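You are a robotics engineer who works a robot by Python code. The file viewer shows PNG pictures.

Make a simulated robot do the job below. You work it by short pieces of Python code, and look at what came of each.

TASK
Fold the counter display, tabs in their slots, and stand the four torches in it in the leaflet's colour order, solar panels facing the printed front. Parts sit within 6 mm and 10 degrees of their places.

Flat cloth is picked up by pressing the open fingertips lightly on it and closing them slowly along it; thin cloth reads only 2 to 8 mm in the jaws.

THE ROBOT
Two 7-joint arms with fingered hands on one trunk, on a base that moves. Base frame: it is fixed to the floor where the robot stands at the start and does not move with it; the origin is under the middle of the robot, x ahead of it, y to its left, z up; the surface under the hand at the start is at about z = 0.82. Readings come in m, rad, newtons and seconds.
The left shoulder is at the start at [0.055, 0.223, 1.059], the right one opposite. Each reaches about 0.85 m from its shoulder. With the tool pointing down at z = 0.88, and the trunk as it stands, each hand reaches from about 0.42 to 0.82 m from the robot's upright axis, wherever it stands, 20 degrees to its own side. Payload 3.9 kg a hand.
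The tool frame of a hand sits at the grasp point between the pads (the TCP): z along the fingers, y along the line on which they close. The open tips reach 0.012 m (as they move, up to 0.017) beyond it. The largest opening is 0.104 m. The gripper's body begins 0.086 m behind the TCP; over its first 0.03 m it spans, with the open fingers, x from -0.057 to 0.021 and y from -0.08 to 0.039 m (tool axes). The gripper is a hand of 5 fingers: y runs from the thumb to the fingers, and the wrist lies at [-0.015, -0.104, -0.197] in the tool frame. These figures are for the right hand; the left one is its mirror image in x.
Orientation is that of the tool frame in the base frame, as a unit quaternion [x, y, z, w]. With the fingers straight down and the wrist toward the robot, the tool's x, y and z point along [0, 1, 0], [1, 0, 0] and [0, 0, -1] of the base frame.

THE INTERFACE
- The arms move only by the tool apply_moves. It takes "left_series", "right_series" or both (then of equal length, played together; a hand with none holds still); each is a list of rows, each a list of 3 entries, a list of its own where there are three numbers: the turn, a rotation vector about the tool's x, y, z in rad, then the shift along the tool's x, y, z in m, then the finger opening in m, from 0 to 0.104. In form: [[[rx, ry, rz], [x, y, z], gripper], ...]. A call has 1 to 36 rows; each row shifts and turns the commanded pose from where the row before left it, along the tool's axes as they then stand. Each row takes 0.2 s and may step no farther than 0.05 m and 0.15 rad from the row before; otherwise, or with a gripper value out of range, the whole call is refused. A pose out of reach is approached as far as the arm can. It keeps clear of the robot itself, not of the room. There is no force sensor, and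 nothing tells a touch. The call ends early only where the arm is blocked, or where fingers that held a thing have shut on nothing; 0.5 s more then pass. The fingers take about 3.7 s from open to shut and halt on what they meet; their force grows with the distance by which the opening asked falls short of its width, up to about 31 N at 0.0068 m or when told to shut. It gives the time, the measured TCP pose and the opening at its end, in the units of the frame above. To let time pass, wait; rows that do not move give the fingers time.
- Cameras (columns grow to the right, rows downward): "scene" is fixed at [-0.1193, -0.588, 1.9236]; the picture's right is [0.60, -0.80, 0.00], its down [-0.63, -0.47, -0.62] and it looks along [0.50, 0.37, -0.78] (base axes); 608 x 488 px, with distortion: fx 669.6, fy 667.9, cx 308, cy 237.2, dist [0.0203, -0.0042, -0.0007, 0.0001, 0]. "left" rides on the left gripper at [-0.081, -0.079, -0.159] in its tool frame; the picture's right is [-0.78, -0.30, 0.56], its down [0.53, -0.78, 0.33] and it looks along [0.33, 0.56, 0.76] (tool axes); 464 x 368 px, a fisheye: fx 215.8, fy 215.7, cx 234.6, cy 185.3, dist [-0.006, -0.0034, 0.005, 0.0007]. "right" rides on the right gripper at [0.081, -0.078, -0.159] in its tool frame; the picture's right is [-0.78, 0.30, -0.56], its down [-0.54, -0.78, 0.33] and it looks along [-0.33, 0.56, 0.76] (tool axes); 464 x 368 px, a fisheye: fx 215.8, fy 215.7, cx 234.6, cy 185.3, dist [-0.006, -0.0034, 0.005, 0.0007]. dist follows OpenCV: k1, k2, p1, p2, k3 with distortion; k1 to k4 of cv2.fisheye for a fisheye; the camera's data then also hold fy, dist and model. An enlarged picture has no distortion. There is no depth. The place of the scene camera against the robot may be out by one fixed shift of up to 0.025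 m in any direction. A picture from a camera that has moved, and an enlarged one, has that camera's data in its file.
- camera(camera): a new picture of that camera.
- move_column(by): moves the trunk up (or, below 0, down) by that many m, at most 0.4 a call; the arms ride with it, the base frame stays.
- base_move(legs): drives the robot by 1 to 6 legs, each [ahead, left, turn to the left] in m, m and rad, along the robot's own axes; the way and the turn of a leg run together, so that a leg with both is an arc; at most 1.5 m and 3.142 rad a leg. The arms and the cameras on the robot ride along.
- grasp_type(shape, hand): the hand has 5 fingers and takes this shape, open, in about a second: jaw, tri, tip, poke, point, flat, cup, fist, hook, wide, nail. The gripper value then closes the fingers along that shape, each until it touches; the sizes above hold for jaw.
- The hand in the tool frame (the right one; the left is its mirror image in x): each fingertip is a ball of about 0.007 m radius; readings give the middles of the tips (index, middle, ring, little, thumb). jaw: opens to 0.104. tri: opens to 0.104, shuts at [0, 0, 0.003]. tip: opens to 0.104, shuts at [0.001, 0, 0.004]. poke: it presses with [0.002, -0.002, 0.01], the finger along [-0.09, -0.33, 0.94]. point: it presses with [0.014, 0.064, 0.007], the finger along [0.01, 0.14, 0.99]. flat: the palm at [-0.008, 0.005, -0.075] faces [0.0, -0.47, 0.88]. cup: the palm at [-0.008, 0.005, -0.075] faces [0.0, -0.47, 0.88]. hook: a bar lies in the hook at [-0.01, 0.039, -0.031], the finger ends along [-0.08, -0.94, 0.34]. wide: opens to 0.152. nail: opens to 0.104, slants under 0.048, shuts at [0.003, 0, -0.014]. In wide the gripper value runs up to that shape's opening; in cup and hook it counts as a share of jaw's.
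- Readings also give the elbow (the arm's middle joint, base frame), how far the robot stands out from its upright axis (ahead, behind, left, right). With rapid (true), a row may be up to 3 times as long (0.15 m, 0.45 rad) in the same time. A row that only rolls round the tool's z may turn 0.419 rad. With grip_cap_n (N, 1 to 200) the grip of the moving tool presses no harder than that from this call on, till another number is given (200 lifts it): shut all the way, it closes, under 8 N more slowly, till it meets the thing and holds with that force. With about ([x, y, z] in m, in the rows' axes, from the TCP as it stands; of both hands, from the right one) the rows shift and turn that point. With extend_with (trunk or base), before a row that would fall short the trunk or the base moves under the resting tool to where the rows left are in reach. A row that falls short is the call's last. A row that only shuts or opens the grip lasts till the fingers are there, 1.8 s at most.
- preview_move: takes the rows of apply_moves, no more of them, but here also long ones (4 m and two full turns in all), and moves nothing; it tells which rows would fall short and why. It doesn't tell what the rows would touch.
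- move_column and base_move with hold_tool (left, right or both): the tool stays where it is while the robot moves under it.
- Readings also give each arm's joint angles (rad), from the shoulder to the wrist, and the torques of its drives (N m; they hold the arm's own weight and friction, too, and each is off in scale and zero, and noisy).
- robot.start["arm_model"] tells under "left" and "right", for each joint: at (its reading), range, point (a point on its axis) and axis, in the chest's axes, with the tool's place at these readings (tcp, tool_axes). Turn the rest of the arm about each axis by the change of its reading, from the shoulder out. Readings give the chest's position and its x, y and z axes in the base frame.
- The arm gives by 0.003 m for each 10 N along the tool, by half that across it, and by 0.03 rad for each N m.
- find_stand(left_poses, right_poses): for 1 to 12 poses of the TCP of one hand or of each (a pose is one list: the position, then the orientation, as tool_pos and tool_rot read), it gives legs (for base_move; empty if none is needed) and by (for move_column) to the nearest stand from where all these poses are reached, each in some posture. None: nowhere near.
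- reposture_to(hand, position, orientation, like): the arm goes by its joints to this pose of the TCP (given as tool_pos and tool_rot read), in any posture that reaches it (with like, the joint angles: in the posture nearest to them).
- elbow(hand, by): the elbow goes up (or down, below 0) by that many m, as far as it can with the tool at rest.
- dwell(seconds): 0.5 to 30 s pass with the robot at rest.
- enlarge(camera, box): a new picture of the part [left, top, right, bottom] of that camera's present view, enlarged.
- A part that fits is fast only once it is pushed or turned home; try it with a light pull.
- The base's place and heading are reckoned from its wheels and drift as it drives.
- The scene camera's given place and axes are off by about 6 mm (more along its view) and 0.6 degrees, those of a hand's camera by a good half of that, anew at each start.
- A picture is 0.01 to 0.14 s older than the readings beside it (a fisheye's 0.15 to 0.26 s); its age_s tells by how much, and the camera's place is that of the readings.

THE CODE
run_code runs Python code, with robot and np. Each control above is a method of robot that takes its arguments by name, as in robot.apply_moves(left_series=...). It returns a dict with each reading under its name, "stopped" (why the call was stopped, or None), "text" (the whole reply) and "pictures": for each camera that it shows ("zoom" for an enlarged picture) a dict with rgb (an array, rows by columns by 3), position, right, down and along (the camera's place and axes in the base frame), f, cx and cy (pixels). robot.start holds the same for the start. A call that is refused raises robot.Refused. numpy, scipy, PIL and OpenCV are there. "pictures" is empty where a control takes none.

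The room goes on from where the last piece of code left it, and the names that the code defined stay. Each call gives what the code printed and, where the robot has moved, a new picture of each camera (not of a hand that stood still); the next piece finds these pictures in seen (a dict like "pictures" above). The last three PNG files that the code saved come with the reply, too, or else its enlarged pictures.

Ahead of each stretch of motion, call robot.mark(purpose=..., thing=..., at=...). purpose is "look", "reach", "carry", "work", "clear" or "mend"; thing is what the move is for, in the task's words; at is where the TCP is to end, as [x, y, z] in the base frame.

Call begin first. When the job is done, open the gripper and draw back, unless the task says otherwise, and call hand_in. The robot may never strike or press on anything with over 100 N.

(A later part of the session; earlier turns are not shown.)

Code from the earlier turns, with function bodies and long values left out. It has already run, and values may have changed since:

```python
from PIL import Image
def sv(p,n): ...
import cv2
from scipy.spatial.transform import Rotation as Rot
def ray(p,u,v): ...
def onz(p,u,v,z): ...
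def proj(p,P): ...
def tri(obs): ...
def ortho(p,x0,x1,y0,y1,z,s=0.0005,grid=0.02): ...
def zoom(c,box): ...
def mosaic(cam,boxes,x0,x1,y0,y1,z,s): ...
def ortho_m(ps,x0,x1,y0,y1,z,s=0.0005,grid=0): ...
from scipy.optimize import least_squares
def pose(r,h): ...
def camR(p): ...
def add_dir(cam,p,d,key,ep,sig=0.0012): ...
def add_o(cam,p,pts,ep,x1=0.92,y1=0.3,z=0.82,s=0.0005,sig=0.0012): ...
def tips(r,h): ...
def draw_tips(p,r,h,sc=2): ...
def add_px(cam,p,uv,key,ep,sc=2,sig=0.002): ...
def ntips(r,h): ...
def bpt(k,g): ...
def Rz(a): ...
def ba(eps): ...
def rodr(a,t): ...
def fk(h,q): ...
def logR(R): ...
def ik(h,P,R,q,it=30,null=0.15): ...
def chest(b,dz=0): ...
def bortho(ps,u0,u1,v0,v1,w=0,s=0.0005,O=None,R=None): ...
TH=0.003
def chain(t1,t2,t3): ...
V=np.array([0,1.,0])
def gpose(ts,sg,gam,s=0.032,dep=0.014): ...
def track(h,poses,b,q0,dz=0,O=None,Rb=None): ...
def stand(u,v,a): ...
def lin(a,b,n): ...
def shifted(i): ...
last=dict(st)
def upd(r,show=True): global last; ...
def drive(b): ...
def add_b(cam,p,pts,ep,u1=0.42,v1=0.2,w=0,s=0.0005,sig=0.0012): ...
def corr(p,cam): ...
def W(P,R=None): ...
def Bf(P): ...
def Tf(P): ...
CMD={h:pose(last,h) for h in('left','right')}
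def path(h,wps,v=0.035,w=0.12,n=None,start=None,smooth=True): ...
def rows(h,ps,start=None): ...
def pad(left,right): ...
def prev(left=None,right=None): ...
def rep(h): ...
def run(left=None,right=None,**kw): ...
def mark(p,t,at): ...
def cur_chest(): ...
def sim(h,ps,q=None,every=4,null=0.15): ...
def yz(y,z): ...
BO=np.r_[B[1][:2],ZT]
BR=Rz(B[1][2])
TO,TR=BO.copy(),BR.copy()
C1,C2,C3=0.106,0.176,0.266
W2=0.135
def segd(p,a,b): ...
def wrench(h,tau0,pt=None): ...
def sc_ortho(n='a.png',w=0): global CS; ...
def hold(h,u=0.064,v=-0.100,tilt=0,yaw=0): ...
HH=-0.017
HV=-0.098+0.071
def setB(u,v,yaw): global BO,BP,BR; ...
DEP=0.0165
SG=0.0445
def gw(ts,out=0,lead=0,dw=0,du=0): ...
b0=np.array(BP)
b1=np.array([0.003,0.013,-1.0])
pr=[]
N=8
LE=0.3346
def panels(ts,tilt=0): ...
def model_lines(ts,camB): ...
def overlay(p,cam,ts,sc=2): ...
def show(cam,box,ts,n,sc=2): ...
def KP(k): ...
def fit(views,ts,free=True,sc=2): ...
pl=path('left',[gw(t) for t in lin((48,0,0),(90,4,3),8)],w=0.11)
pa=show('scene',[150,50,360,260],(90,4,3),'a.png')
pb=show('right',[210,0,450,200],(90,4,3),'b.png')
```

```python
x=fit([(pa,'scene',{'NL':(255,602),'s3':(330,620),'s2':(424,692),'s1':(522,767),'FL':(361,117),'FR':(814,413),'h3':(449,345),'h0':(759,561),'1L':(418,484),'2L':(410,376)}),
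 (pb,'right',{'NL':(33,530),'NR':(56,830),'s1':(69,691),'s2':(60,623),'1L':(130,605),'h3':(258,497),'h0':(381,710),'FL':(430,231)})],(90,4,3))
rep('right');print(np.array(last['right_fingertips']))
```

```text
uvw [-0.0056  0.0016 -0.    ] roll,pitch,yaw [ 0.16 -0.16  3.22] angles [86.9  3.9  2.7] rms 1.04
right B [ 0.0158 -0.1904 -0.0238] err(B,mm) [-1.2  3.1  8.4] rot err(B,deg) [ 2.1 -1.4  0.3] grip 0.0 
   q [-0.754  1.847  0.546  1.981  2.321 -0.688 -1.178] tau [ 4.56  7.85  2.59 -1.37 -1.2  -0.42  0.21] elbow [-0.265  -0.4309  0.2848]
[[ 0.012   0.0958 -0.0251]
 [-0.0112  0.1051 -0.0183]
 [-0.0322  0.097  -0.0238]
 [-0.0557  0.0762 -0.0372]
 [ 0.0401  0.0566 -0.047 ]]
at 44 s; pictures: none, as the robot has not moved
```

```python
setB(-0.0056,0.0016,3.22)
mark('look','counter display back wall',CMD['left'][0])
run(left=[CMD['left']+(0.06,)])
print(Bf(tips(last,'left')))
pa=show('scene',[150,50,360,260],(86.9,3.9,2.7),'a.png')
pb=show('right',[210,0,450,200],(86.9,3.9,2.7),'b.png')
```

```text
["left joints allow a turn about the tool's z of: [6.283, -2.967]"]
t 47.0 chest [0.1875 0.2745 1.066 ]
left B [0.1049 0.1175 0.2004] err(B,mm) [ 0.2 -1.  -2. ] rot err(B,deg) [ 0.  -0.2  0.2] grip 0.06 
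   q [ 0.483  0.634 -0.476  2.225  0.866 -0.227  1.599] tau [ 9.12  4.46  4.23  4.62  0.1   1.04 -0.24] elbow [-0.1468  0.5261 -0.0136]
[[0.1406 0.1139 0.2119]
 [0.1428 0.1089 0.1958]
 [0.1459 0.1091 0.179 ]
 [0.1501 0.1164 0.1625]
 [0.0675 0.1163 0.1959]]
at 47 s; pictures: scene, left, a.png, b.png
```

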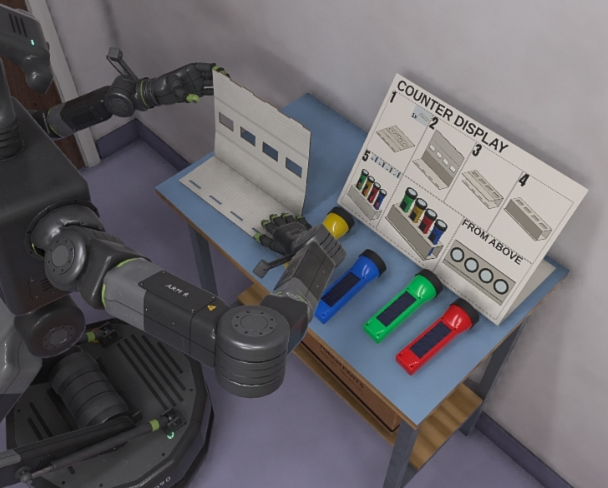

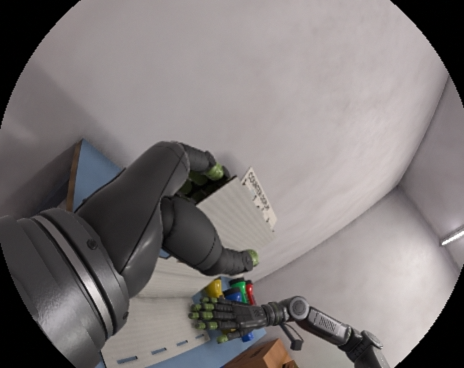

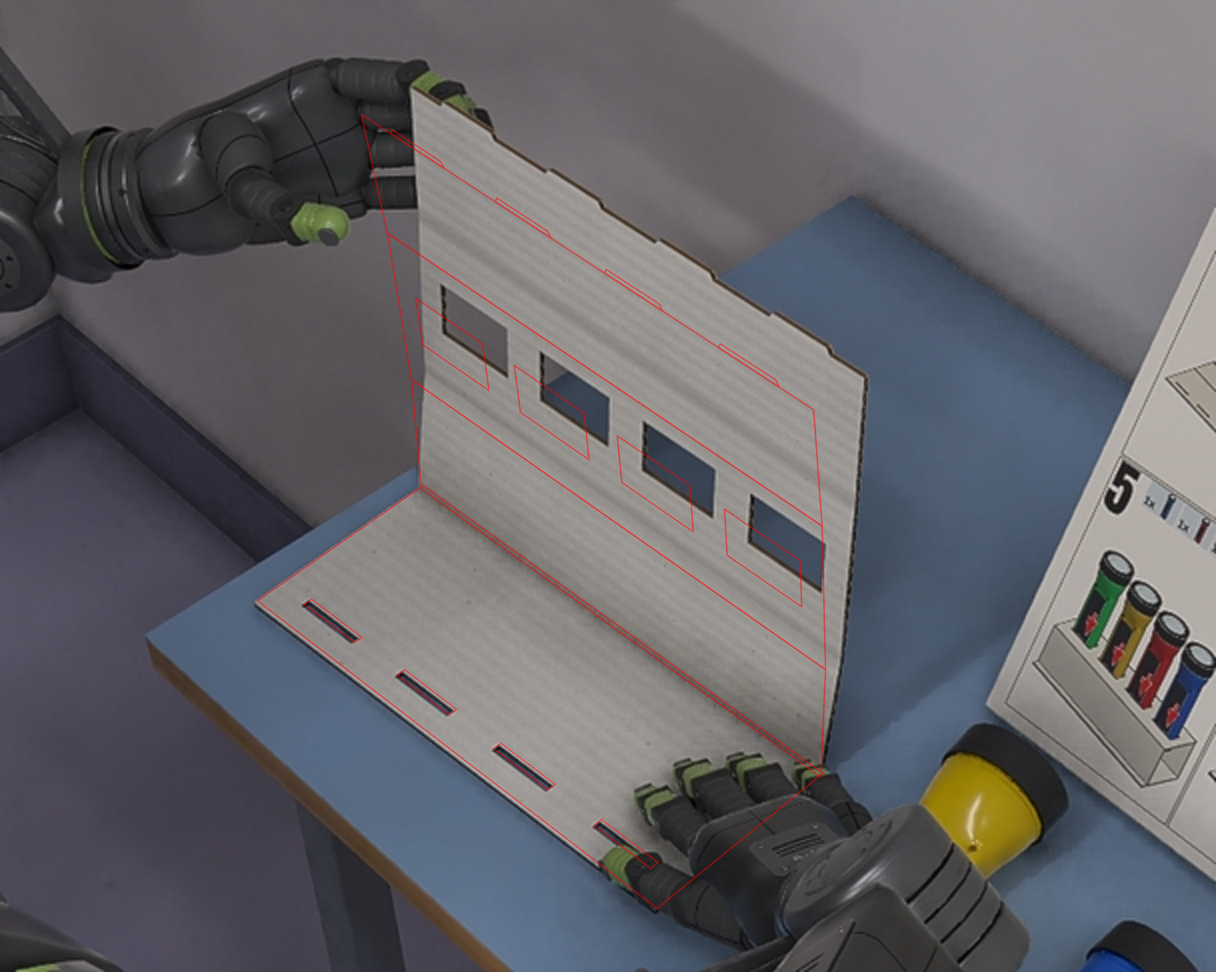

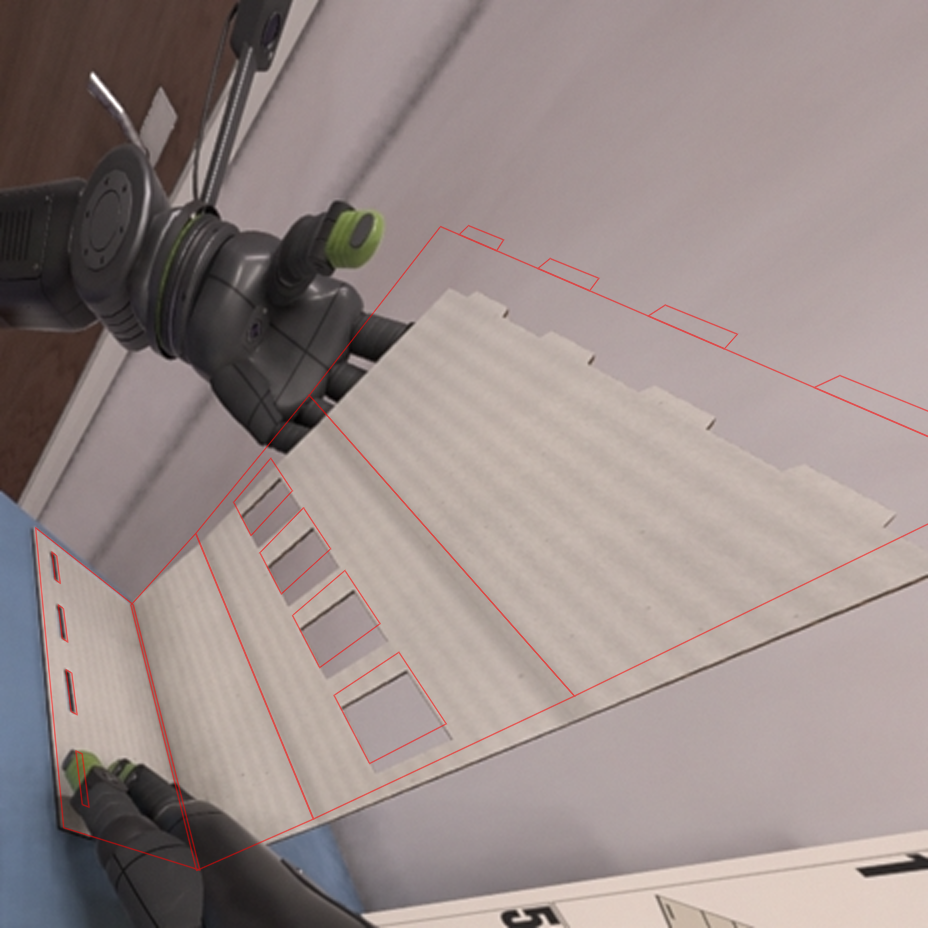

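```python
x=fit([(pa,'scene',{'NL':(256,601),'s3':(331,620),'s2':(424,692),'s1':(523,767),'FL':(412,87),'FR':(864,378),'h3':(474,331),'h0':(786,543),'1L':(419,485),'2L':(423,368)}),
 (pb,'right',{'NL':(34,528),'NR':(58,828),'s1':(70,691),'s2':(61,623),'1L':(131,602),'h3':(268,511),'h0':(395,721),'FL':(449,288)})],(82,2,1),free=False)
print(panels(x[6:])(C3+0.05,0.115,-1))
```

```text
uvw [-0.0066  0.0016 -0.    ] roll,pitch,yaw [ 0.   -0.    3.28] angles [78.9  5.4  0.6] rms 0.76
(array([0.1345, 0.115 , 0.2064]), array([-0.996 ,  0.    ,  0.0893]))
at 47 s; pictures: none, as the robot has not moved
```

```python
setB(-0.0062,0.0016,3.25)
mark('work','counter display top panel',gw((90,90,0))[0])
HH=-0.019;HV=-0.092
pr=path('right',[hold(HH,v=HV,tilt=5,yaw=-1)],n=3)
run(left=[CMD['left']+(0.0,)]*3+[CMD['left']+(0.0,)]*8,right=pr)
print(np.array(last['left_fingertips']));print(Bf(tips(last,'right')))
SG=0.0425;DEP=0.017
pl=path('left',[gw(t) for t in [(92,6,3),(97,12,3)]+lin((97,12,3),(94,50,5),4)],w=0.11)
prev(left=pl+[gw(t)+(0.0,) for t in lin((94,50,5),(90,98,8),5)+lin((90,98,8),(90,60,115),6)+lin((90,60,115),(90,90,110),3)])
run(left=pl)
print(np.array(last['left_fingertips']))
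pa=show('scene',[150,50,360,260],(94,50,5),'a.png')
pb=show('right',[190,0,400,190],(94,50,5),'b.png')
```

```text
["left joints allow a turn about the tool's z of: [6.283, -2.967]", "right joints allow a turn about the tool's z of: [0.349, -2.793]"]
t 49.7 chest [0.1874 0.2752 1.0656]
left B [0.1051 0.1175 0.2006] err(B,mm) [-0.3 -1.  -1.8] rot err(B,deg) [ 0.  -0.2  0.2] grip 0.0307 
   q [ 0.483  0.635 -0.476  2.225  0.866 -0.225  1.599] tau [ 9.01  3.81  4.62  4.97  0.04  1.05 -0.19] elbow [-0.146   0.5261 -0.0136]
right B [ 0.0079 -0.183  -0.0308] err(B,mm) [-1.   2.9  9.1] rot err(B,deg) [ 2.4 -1.8  0.3] grip 0.0 
   q [-0.763  1.799  0.532  2.011  2.311 -0.63  -1.168] tau [ 3.22  7.8   2.09 -1.53 -1.37 -0.38  0.19] elbow [-0.2884 -0.416   0.2767]
[[-0.0049  0.0371  0.0044]
 [ 0.0119  0.0327  0.0036]
 [ 0.0269  0.0296  0.0005]
 [ 0.044   0.0255 -0.0122]
 [-0.0001 -0.0088  0.0031]]
[[ 0.0369 -0.0955  0.0072]
 [ 0.0625 -0.0967  0.0045]
 [ 0.0781 -0.1144  0.0068]
 [ 0.0876 -0.1436  0.0153]
 [-0.0068 -0.1207  0.0232]]
preview 24 every row is in reach
left fingertips at the last pose, as now bent (base frame): [[0.521, 0.215, 0.833], [0.519, 0.211, 0.848], [0.516, 0.211, 0.865], [0.515, 0.219, 0.884], [0.562, 0.21, 0.853]]
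["left joints allow a turn about the tool's z of: [4.363, -1.222]"]
t 52.3 chest [0.1853 0.2754 1.066 ]
left B [-0.0116  0.1198  0.1445] err(B,mm) [-3.4  1.8  1.4] rot err(B,deg) [-0.7 -0.5 -0.1] grip 0.012 
   q [ 0.419  0.78  -0.798  2.11   0.284  0.675  1.262] tau [ 6.22  5.41  3.43  2.02 -0.06 -0.8  -0.26] elbow [-0.1683  0.5629  0.0073]
[[-0.0056  0.0293  0.004 ]
 [ 0.011   0.0251  0.0026]
 [ 0.0265  0.0215 -0.0002]
 [ 0.0425  0.0246 -0.0121]
 [-0.0029  0.0161 -0.003 ]]
at 52 s; pictures: scene, right, left, a.png, b.png
```

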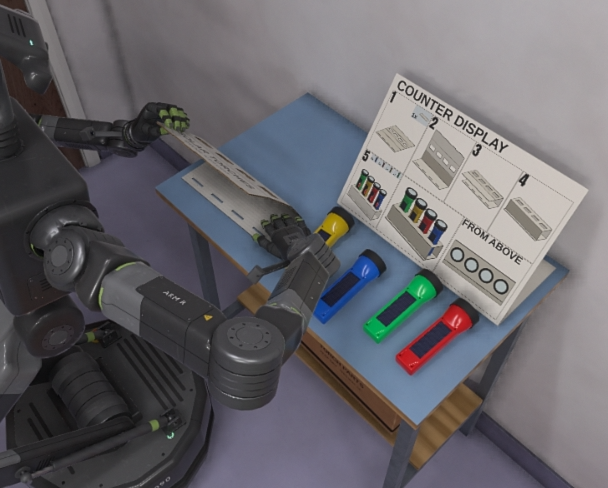

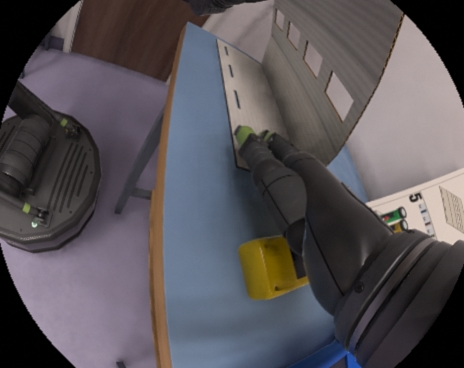

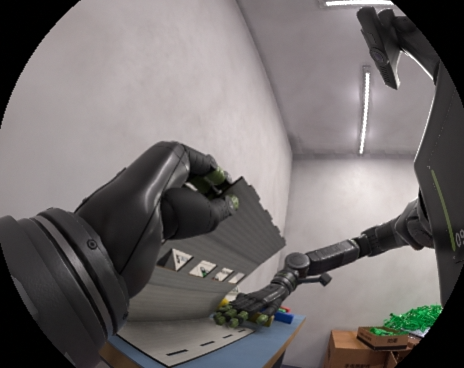

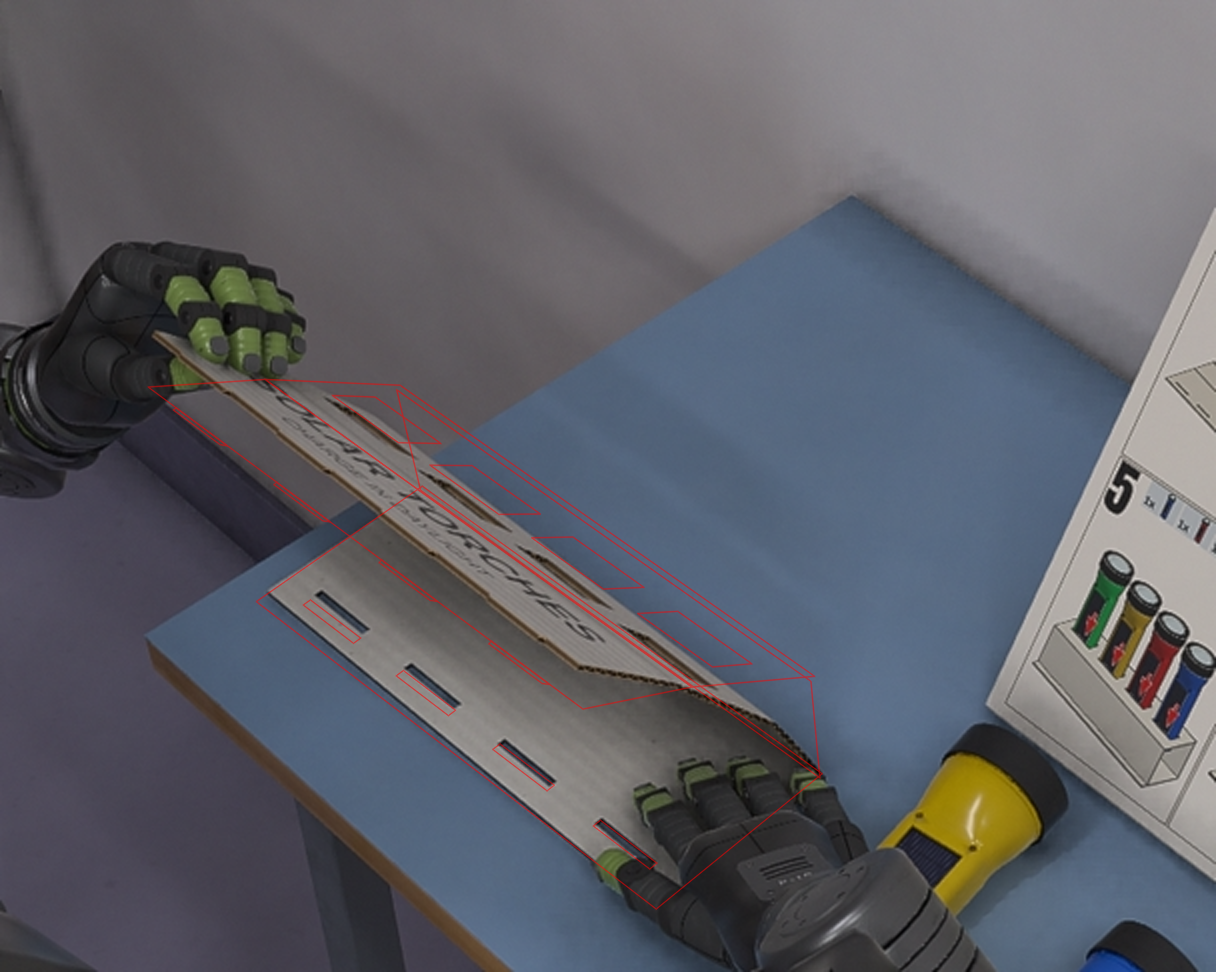

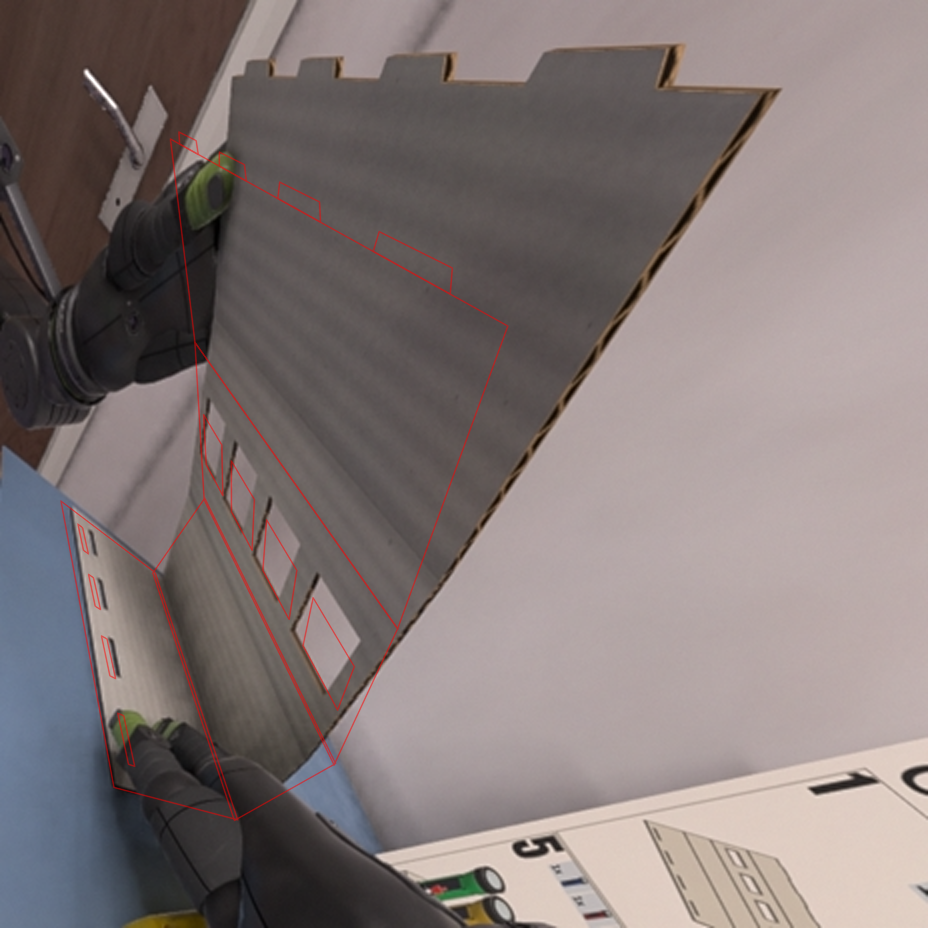

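```python
x=fit([(pa,'scene',{'NL':(269,591),'s3':(342,611),'s2':(432,686),'s1':(527,762),'FL':(157,331),'FR':(583,664)}),
 (pb,'right',{'NL':(71,509),'NR':(118,788),'s1':(114,657),'s2':(102,594),'1L':(162,572),'h0':(327,635),'h1':(275,558),'FL':(233,77),'FR':(766,93)})],(110,15,8))
pc=show('left',[150,130,310,290],None,'c.png')
pd=show('left',[90,230,290,368],None,'b.png')
O=TO+TR@x[:3];R=TR@Rot.from_rotvec(np.radians(x[3:6])).as_matrix()
def tips_on_panel(x):
    O=TO+TR@x[:3];R=TR@Rot.from_rotvec(np.radians(x[3:6])).as_matrix();p1,p2,p3,d,n=chain(*x[6:])
    t=(np.vstack([tips(last,'left'),pose(last,'left')[0]])-O)@R-p3
    print('s,depth,n (mm)\n',np.c_[t@d,W2-t[:,1],t@n].round(4)*1000)
tips_on_panel(x)
r=robot.camera(camera='left');print(r['text'])
```

```text
uvw [-0.0025  0.0007  0.0015] roll,pitch,yaw [-0.04 -2.1   1.55] angles [105.3  32.4 -10.9] rms 1.17
s,depth,n (mm)
 [[ 50.8  16.6  -7.7]
 [ 33.9  19.3  -9.7]
 [ 18.   20.4 -11.9]
 [  1.8  12.6 -21.1]
 [ 42.   10.7   3.2]
 [ 34.4  14.7  17.5]]
taken
at 52 s; pictures: c.png, b.png
```

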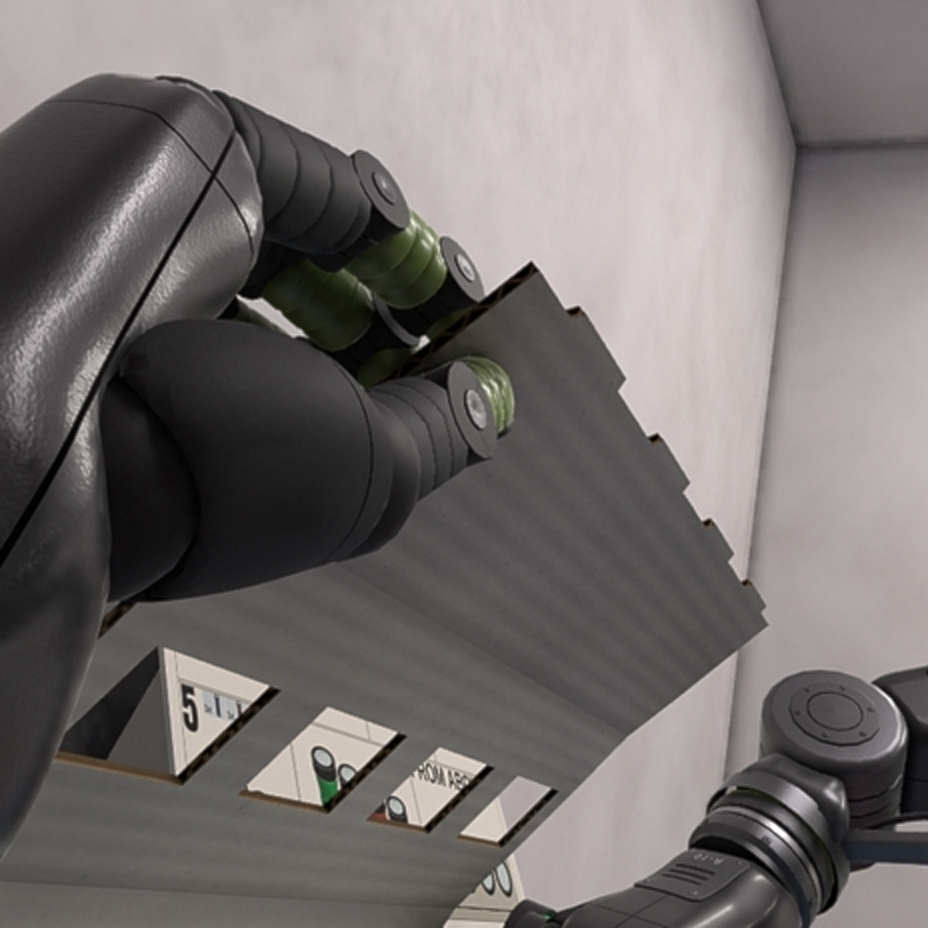

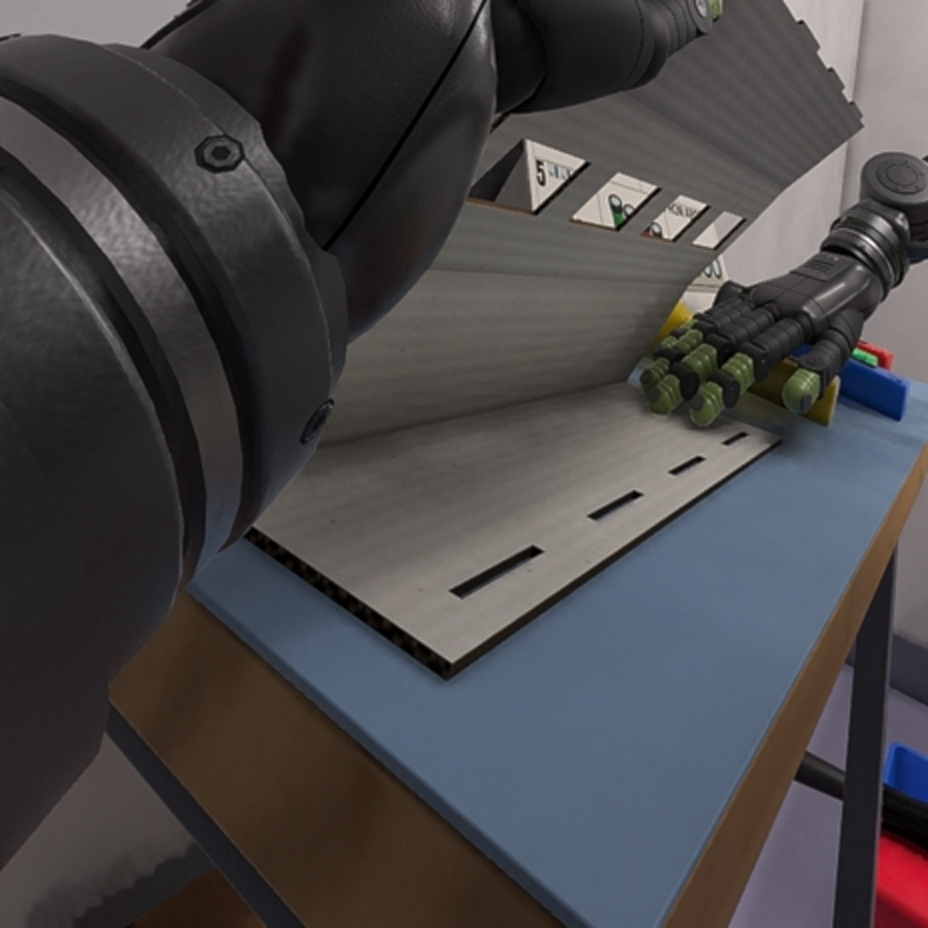

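```python
x=fit([(pa,'scene',{'NL':(269,591),'s3':(342,611),'s2':(432,686),'s1':(527,762),'FL':(157,331),'FR':(583,664)}),
 (pb,'right',{'NL':(71,509),'NR':(118,788),'s1':(114,657),'s2':(102,594),'1L':(162,572),'h0':(326,631),'h1':(274,556),'FL':(233,77),'FR':(766,93)}),
 (pc,'left',{'FL':(537,272),'FR':(768,625),'3R':(620,739),(0.2066,0.0765):(179,775),(0.2354,0.0765):(275,682)}),
 (pd,'left',{'NL':(451,663),'NR':(782,438),'1R':(629,380),'s3':(497,570),'s0':(736,437)})],(110,15,8),free=False)
tips_on_panel(x)
```

```text
uvw [-0.0017  0.0027  0.    ] roll,pitch,yaw [-0.   -0.03  1.56] angles [114.   14.    6.8] rms 1.7
s,depth,n (mm)
 [[ 50.9  18.3  -5.2]
 [ 33.9  21.1  -5.4]
 [ 17.8  22.2  -5.9]
 [  0.8  14.4 -13.4]
 [ 43.3  12.5   6.6]
 [ 37.3  16.5  21.6]]
at 52 s; pictures: none, as the robot has not moved
```

```python
setB(x[0],x[1],x[5])
def pframe(ts):
    p1,p2,p3,d,n=chain(*ts);return W(p3,np.stack([d,V,n],1))
def setgrip(ts):
    global GT
    P,R=pframe(ts);p,r=pose(last,'left');GT=(R.T@(p-P),R.T@r)
def gw(ts,lead=0,du=0,dw=0,dv=0):
    P,R=pframe(ts);c=np.array([0.045,0,0]);L=rodr([0,1,0],-np.radians(lead))
    return P+R@(c+L@(GT[0]-c))+BR@[du,dv,dw],R@L@GT[1]
setgrip(x[6:]);ts=(97,55,9)
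run(left=path('left',[gw(t) for t in lin(x[6:],ts,5)],w=0.09,v=0.012))
print(np.array(last['left_fingertips']))
pa=show('scene',[150,70,350,260],ts,'a.png')
pb=show('right',[170,0,380,190],ts,'b.png')
pc=show('left',[110,160,320,368],ts,'c.png')
```

```text
["left joints allow a turn about the tool's z of: [4.712, -4.538]"]
t 54.2 chest [0.1853 0.2757 1.066 ]
left B [-0.0287  0.1225  0.1041] err(B,mm) [-4.4  4.   2.2] rot err(B,deg) [-0.7 -0.3 -0.5] grip 0.0127 
   q [ 0.527  0.73  -0.855  1.881  0.024  1.044  1.126] tau [ 8.11  3.88  3.45  2.1  -0.38 -1.98 -0.36] elbow [-0.1647  0.5396  0.0059]
[[-0.0056  0.0303  0.0037]
 [ 0.0109  0.0244  0.0028]
 [ 0.0285  0.0201 -0.0018]
 [ 0.0429  0.0251 -0.0123]
 [-0.0037  0.0166 -0.0033]]
at 54 s; pictures: scene, left, a.png, b.png, c.png
```

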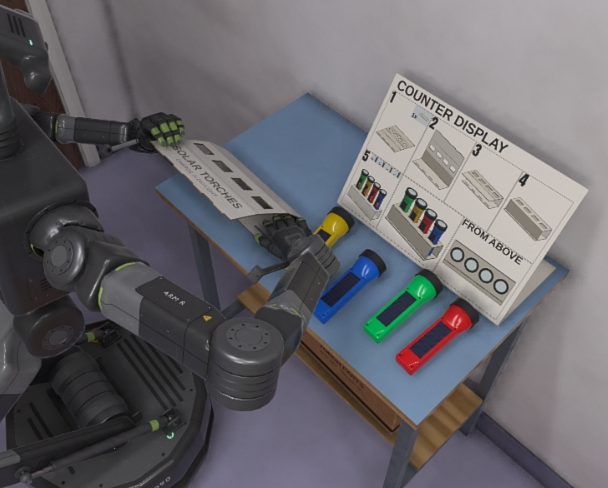

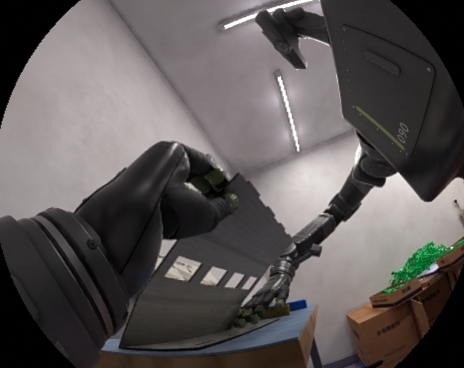

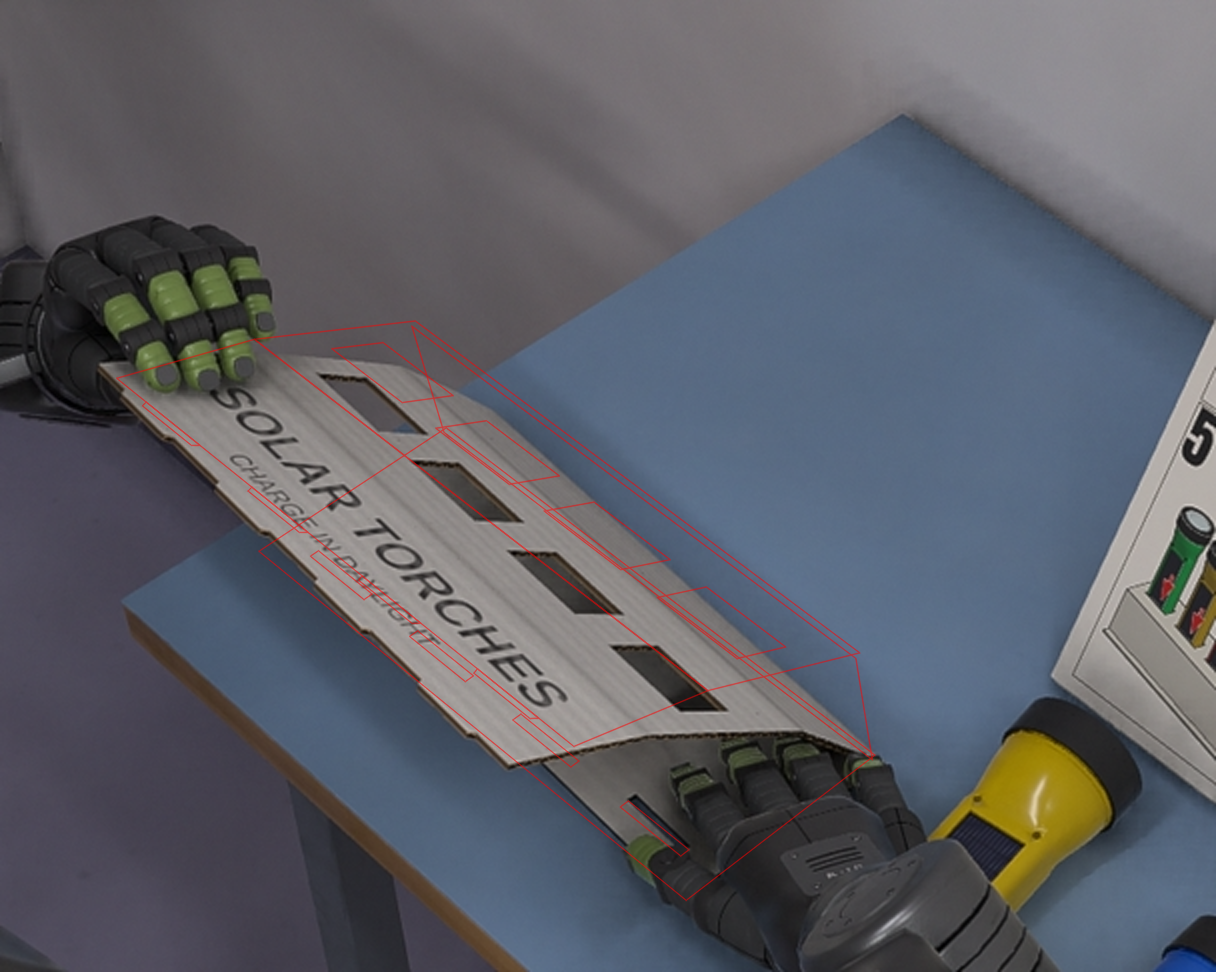

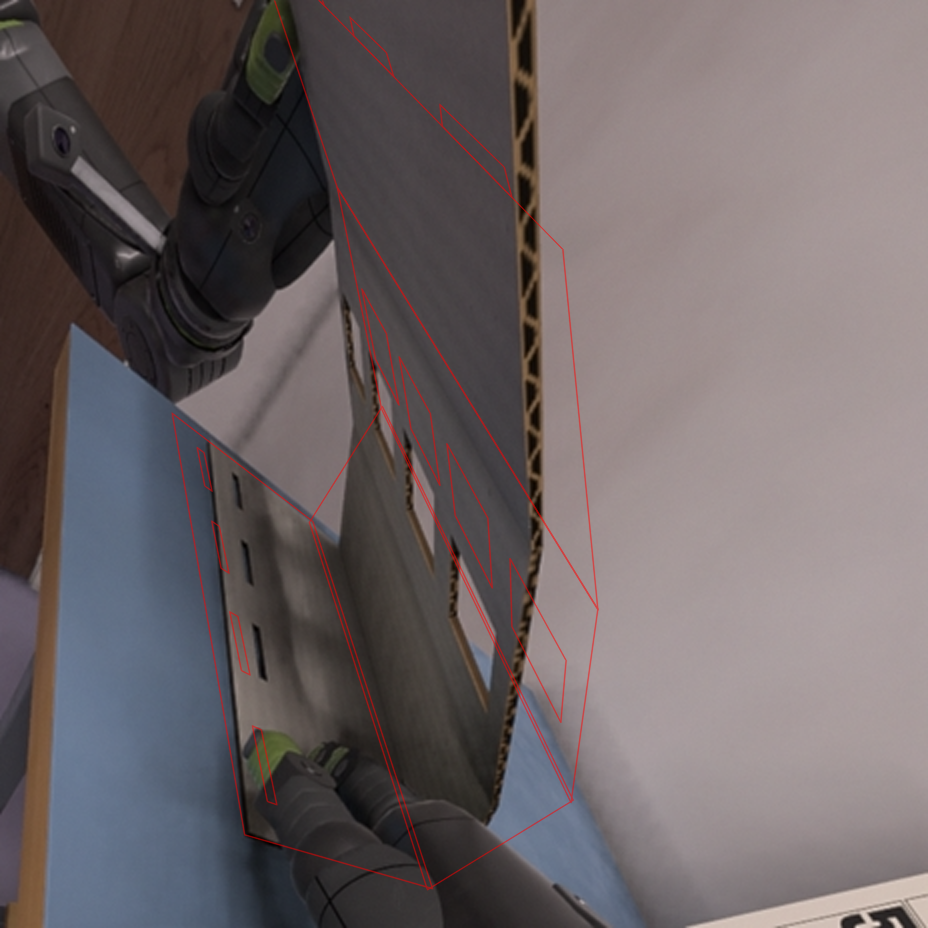

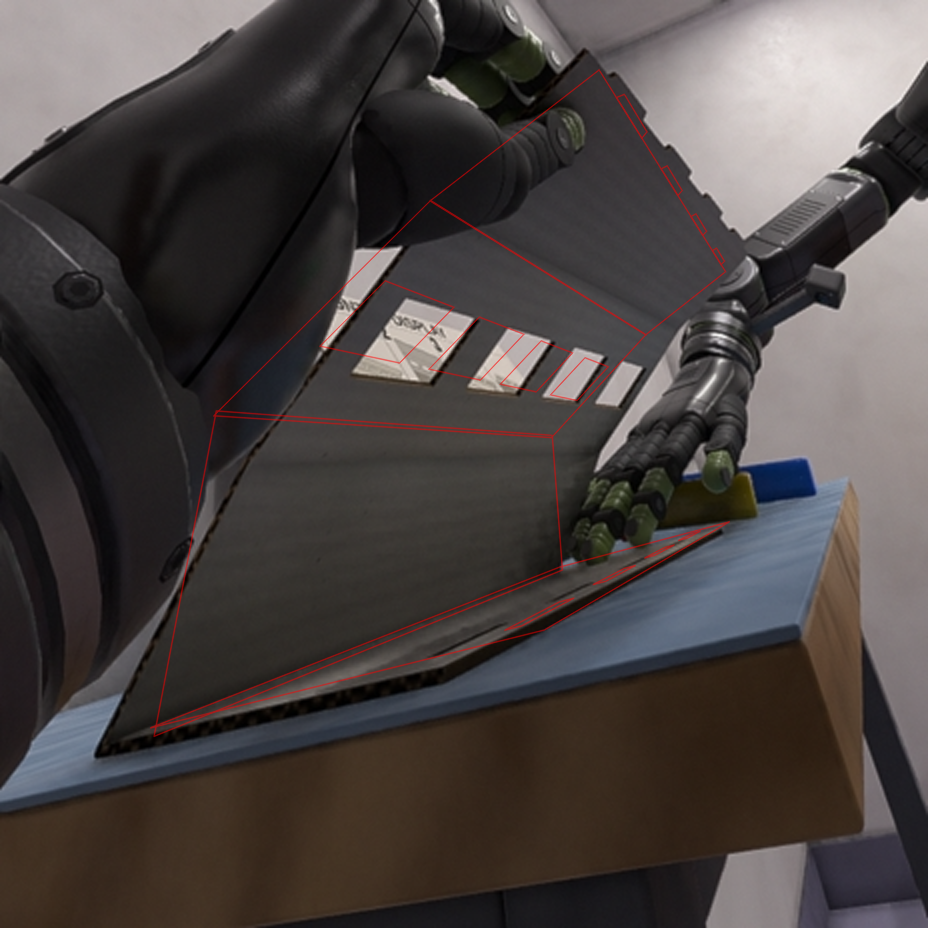

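```python
x=fit([(pa,'scene',{'FL':(104,364),'FR':(510,763),'1R':(872,754),'h3':(375,404),'h0':(668,678)}),
 (pb,'right',{'NL':(211,443),'NR':(247,833),'s1':(259,652),'s2':(247,562),'1L':(338,543)}),
 (pc,'left',{'FL':(590,58),'NL':(438,657),'NR':(722,527),(0.2066,0.0765):(431,382),(0.2066,0.1215):(353,381)})],(120,20,12),free=False)
tips_on_panel(x)
D=[([2.065,0.382,-1.216,1.583,-1.861,1.799,-2.025],[15.1,0.19,6.22,-1.28,-0.6,-0.55,-0.12]),
([-0.482,1.944,0.661,1.733,2.674,-0.981,2.004],[9.89,9.05,7.0,-1.65,0.68,0.13,-0.1]),
([-1.117,1.831,1.489,1.735,2.37,-1.126,2.238],[10.15,3.23,6.97,-0.49,0.76,0.44,-0.18]),
([-0.819,1.957,0.897,1.641,2.627,-0.944,1.936],[11.18,6.97,7.46,-1.47,0.79,0.04,-0.11]),
([0.627,0.991,-0.161,1.155,1.871,-1.581,1.696],[10.37,12.17,5.39,3.32,0.87,0.01,-0.09]),
([1.023,0.489,-0.469,1.052,1.51,-1.342,2.002],[15.74,4.24,4.42,5.17,0.85,0.26,-0.08])]
def Jg(q,h='left'):
    cp,cr=cur_chest();p,r,pts,axs=fk(h,q);g=cr.T@[0,0,1.]
    cols=[np.cross(axs,r[:,k])@g for k in range(3)]
    cols.append(np.cross(axs,pts[6]-pts)@g)
    cols.append((np.cross(axs,pts[5]-pts)@g)*(np.arange(7)<5))
    cols.append((np.cross(axs,pts[3]-pts)@g)*(np.arange(7)<3))
    return np.array(cols).T,np.cross(axs,p-pts)@cr.T@TR,axs@cr.T@TR
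wt=1/np.array([1,1,.6,.6,.12,.12,.08])
A=np.vstack([Jg(q)[0]*wt[:,None] for q,t in D]);bb=np.concatenate([np.array(t)*wt for q,t in D])
GM=np.linalg.lstsq(A,bb,rcond=None)[0];print(GM);print(((A@GM-bb).reshape(-1,7)/wt).round(2))
def force(q=None,t=None):
    q=last['left_joint angles'] if q is None else q;t=last['left_joint torques'] if t is None else t
    g,J,Jr=Jg(q);d=np.array(t)-g@GM
    print('resid',d.round(2),'F on sheet (u,v,w), Mv',np.linalg.lstsq(np.c_[J,Jr[:,1]]*wt[:,None],d*wt,rcond=None)[0].round(2))
force([0.84,0.471,-0.45,1.765,1.134,-0.862,2.],[15.1,2.34,6.67,4.89,0.51,1.64,-0.05])
force([0.478,0.628,-0.468,2.229,0.864,-0.232,1.604],[9.22,4.11,3.85,5.18,0.21,1.06,-0.11])
force([0.483,0.634,-0.476,2.225,0.866,-0.227,1.599],[9.12,4.46,4.23,4.62,0.1,1.04,-0.24])
force([0.419,0.78,-0.798,2.11,0.284,0.675,1.262],[6.22,5.41,3.43,2.02,-0.06,-0.8,-0.26])
force()
```

```text
uvw [ 0.0117  0.0061 -0.    ] roll,pitch,yaw [ 0.01 -0.   -3.02] angles [125.6  26.3  -4. ] rms 1.57
s,depth,n (mm)
 [[ 54.9  20.7  -9.2]
 [ 37.7  23.  -11.9]
 [ 19.7  21.7 -16.6]
 [  7.8  13.6 -28.3]
 [ 45.6  14.8   1.6]
 [ 35.1  19.4  14.6]]
[    -0.0617  -1073.4111  -1424.6082  32444.9756 -32425.4061     25.7369]
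[[ 0.34  0.02  0.16 -0.36  0.04 -0.08  0.14]
 [ 0.05 -0.21 -0.1  -0.18 -0.    0.19  0.07]
 [ 0.1   0.13  0.17 -0.25 -0.2   0.11  0.15]
 [ 0.11 -0.81 -0.38  0.21 -0.09  0.21  0.08]
 [-0.07 -0.38 -0.11  0.01  0.01 -0.01  0.06]
 [ 1.03 -0.83 -0.17 -0.41 -0.07  0.06  0.05]]
resid [0.49 0.06 1.74 0.24 0.47 0.39 0.  ] F on sheet (u,v,w), Mv [-3.54  3.26  2.74  0.07]
resid [-0.42  0.5  -0.81  0.42  0.54 -0.36 -0.06] F on sheet (u,v,w), Mv [-4.95  1.38 -2.5   0.2 ]
resid [-0.56  0.82 -0.48 -0.13  0.43 -0.38 -0.19] F on sheet (u,v,w), Mv [-4.51  2.63 -3.31  0.06]
resid [-1.77  1.11 -1.34 -3.29 -0.02 -1.85 -0.26] F on sheet (u,v,w), Mv [ 5.36 -3.05 -5.2   0.14]
resid [-1.11 -0.02 -1.54 -2.88 -0.84 -2.65 -0.38] F on sheet (u,v,w), Mv [  6.3  -10.24  -5.13   0.11]
at 54 s; pictures: none, as the robot has not moved
```

```python
setB(x[0],x[1],x[5])
print(Bf(gw((126,17,10))[0]),Bf(pose(last,'left')[0]))
mark('mend','counter display back wall',gw((102,3,0))[0])
pl=path('left',[gw(t) for t in lin((126,17,10),(102,3,0),5)],w=0.09,v=0.02)
# centre the open hand on the panel as the fingers open
P,R=gpose((102,3,0),-1,15,s=0.047,dep=0.018);Pc=W(P,R)
run(left=pl)
pa=show('scene',[150,50,360,260],(102,3,0),'c.png')
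run(left=[CMD['left']+(0.07,)]+path('left',[Pc+(0.07,)],v=0.01))
print(np.array(last['left_fingertips']),Bf(tips(last,'left')))
pa=show('scene',[150,50,360,260],(102,3,0),'a.png')
pb=show('right',[190,0,420,200],(102,3,0),'b.png')
```

```text
[-0.0501  0.1185  0.1069] [-0.0516  0.1156  0.1041]
["left joints allow a turn about the tool's z of: [5.934, -3.491]"]
t 57.3 chest [0.1873 0.2751 1.0666]
left B [0.0363 0.1188 0.1844] err(B,mm) [-1.3  0.3  0.1] rot err(B,deg) [-0.1 -0.5  0.1] grip 0.0115 
   q [ 0.572  0.792 -0.75   2.129  0.583  0.297  1.59 ] tau [ 8.09  4.64  5.08  3.9   0.14  0.39 -0.13] elbow [-0.2151  0.5355  0.0238]
["left joints allow a turn about the tool's z of: [6.109, -3.142]"]
t 62.1 chest [0.1874 0.2749 1.0666]
left B [0.057  0.1144 0.1996] err(B,mm) [ 1.  -2.6  0.3] rot err(B,deg) [ 0.2  0.1 -0.1] grip 0.0722 
   q [ 0.59   0.771 -0.675  2.189  0.742  0.033  1.7  ] tau [ 8.52  4.28  5.59  4.8  -0.1   0.87 -0.23] elbow [-0.2059  0.5315  0.0233]
[[-0.0066  0.0431  0.0041]
 [ 0.011   0.0425  0.004 ]
 [ 0.0274  0.0432  0.0005]
 [ 0.0415  0.0438 -0.0128]
 [ 0.0006 -0.0429  0.0037]] [[0.0967 0.1121 0.2179]
 [0.1005 0.1076 0.2013]
 [0.1055 0.1068 0.1852]
 [0.1105 0.1161 0.1689]
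 [0.0154 0.1107 0.1889]]
at 62 s; pictures: scene, left, c.png, a.png, b.png
```

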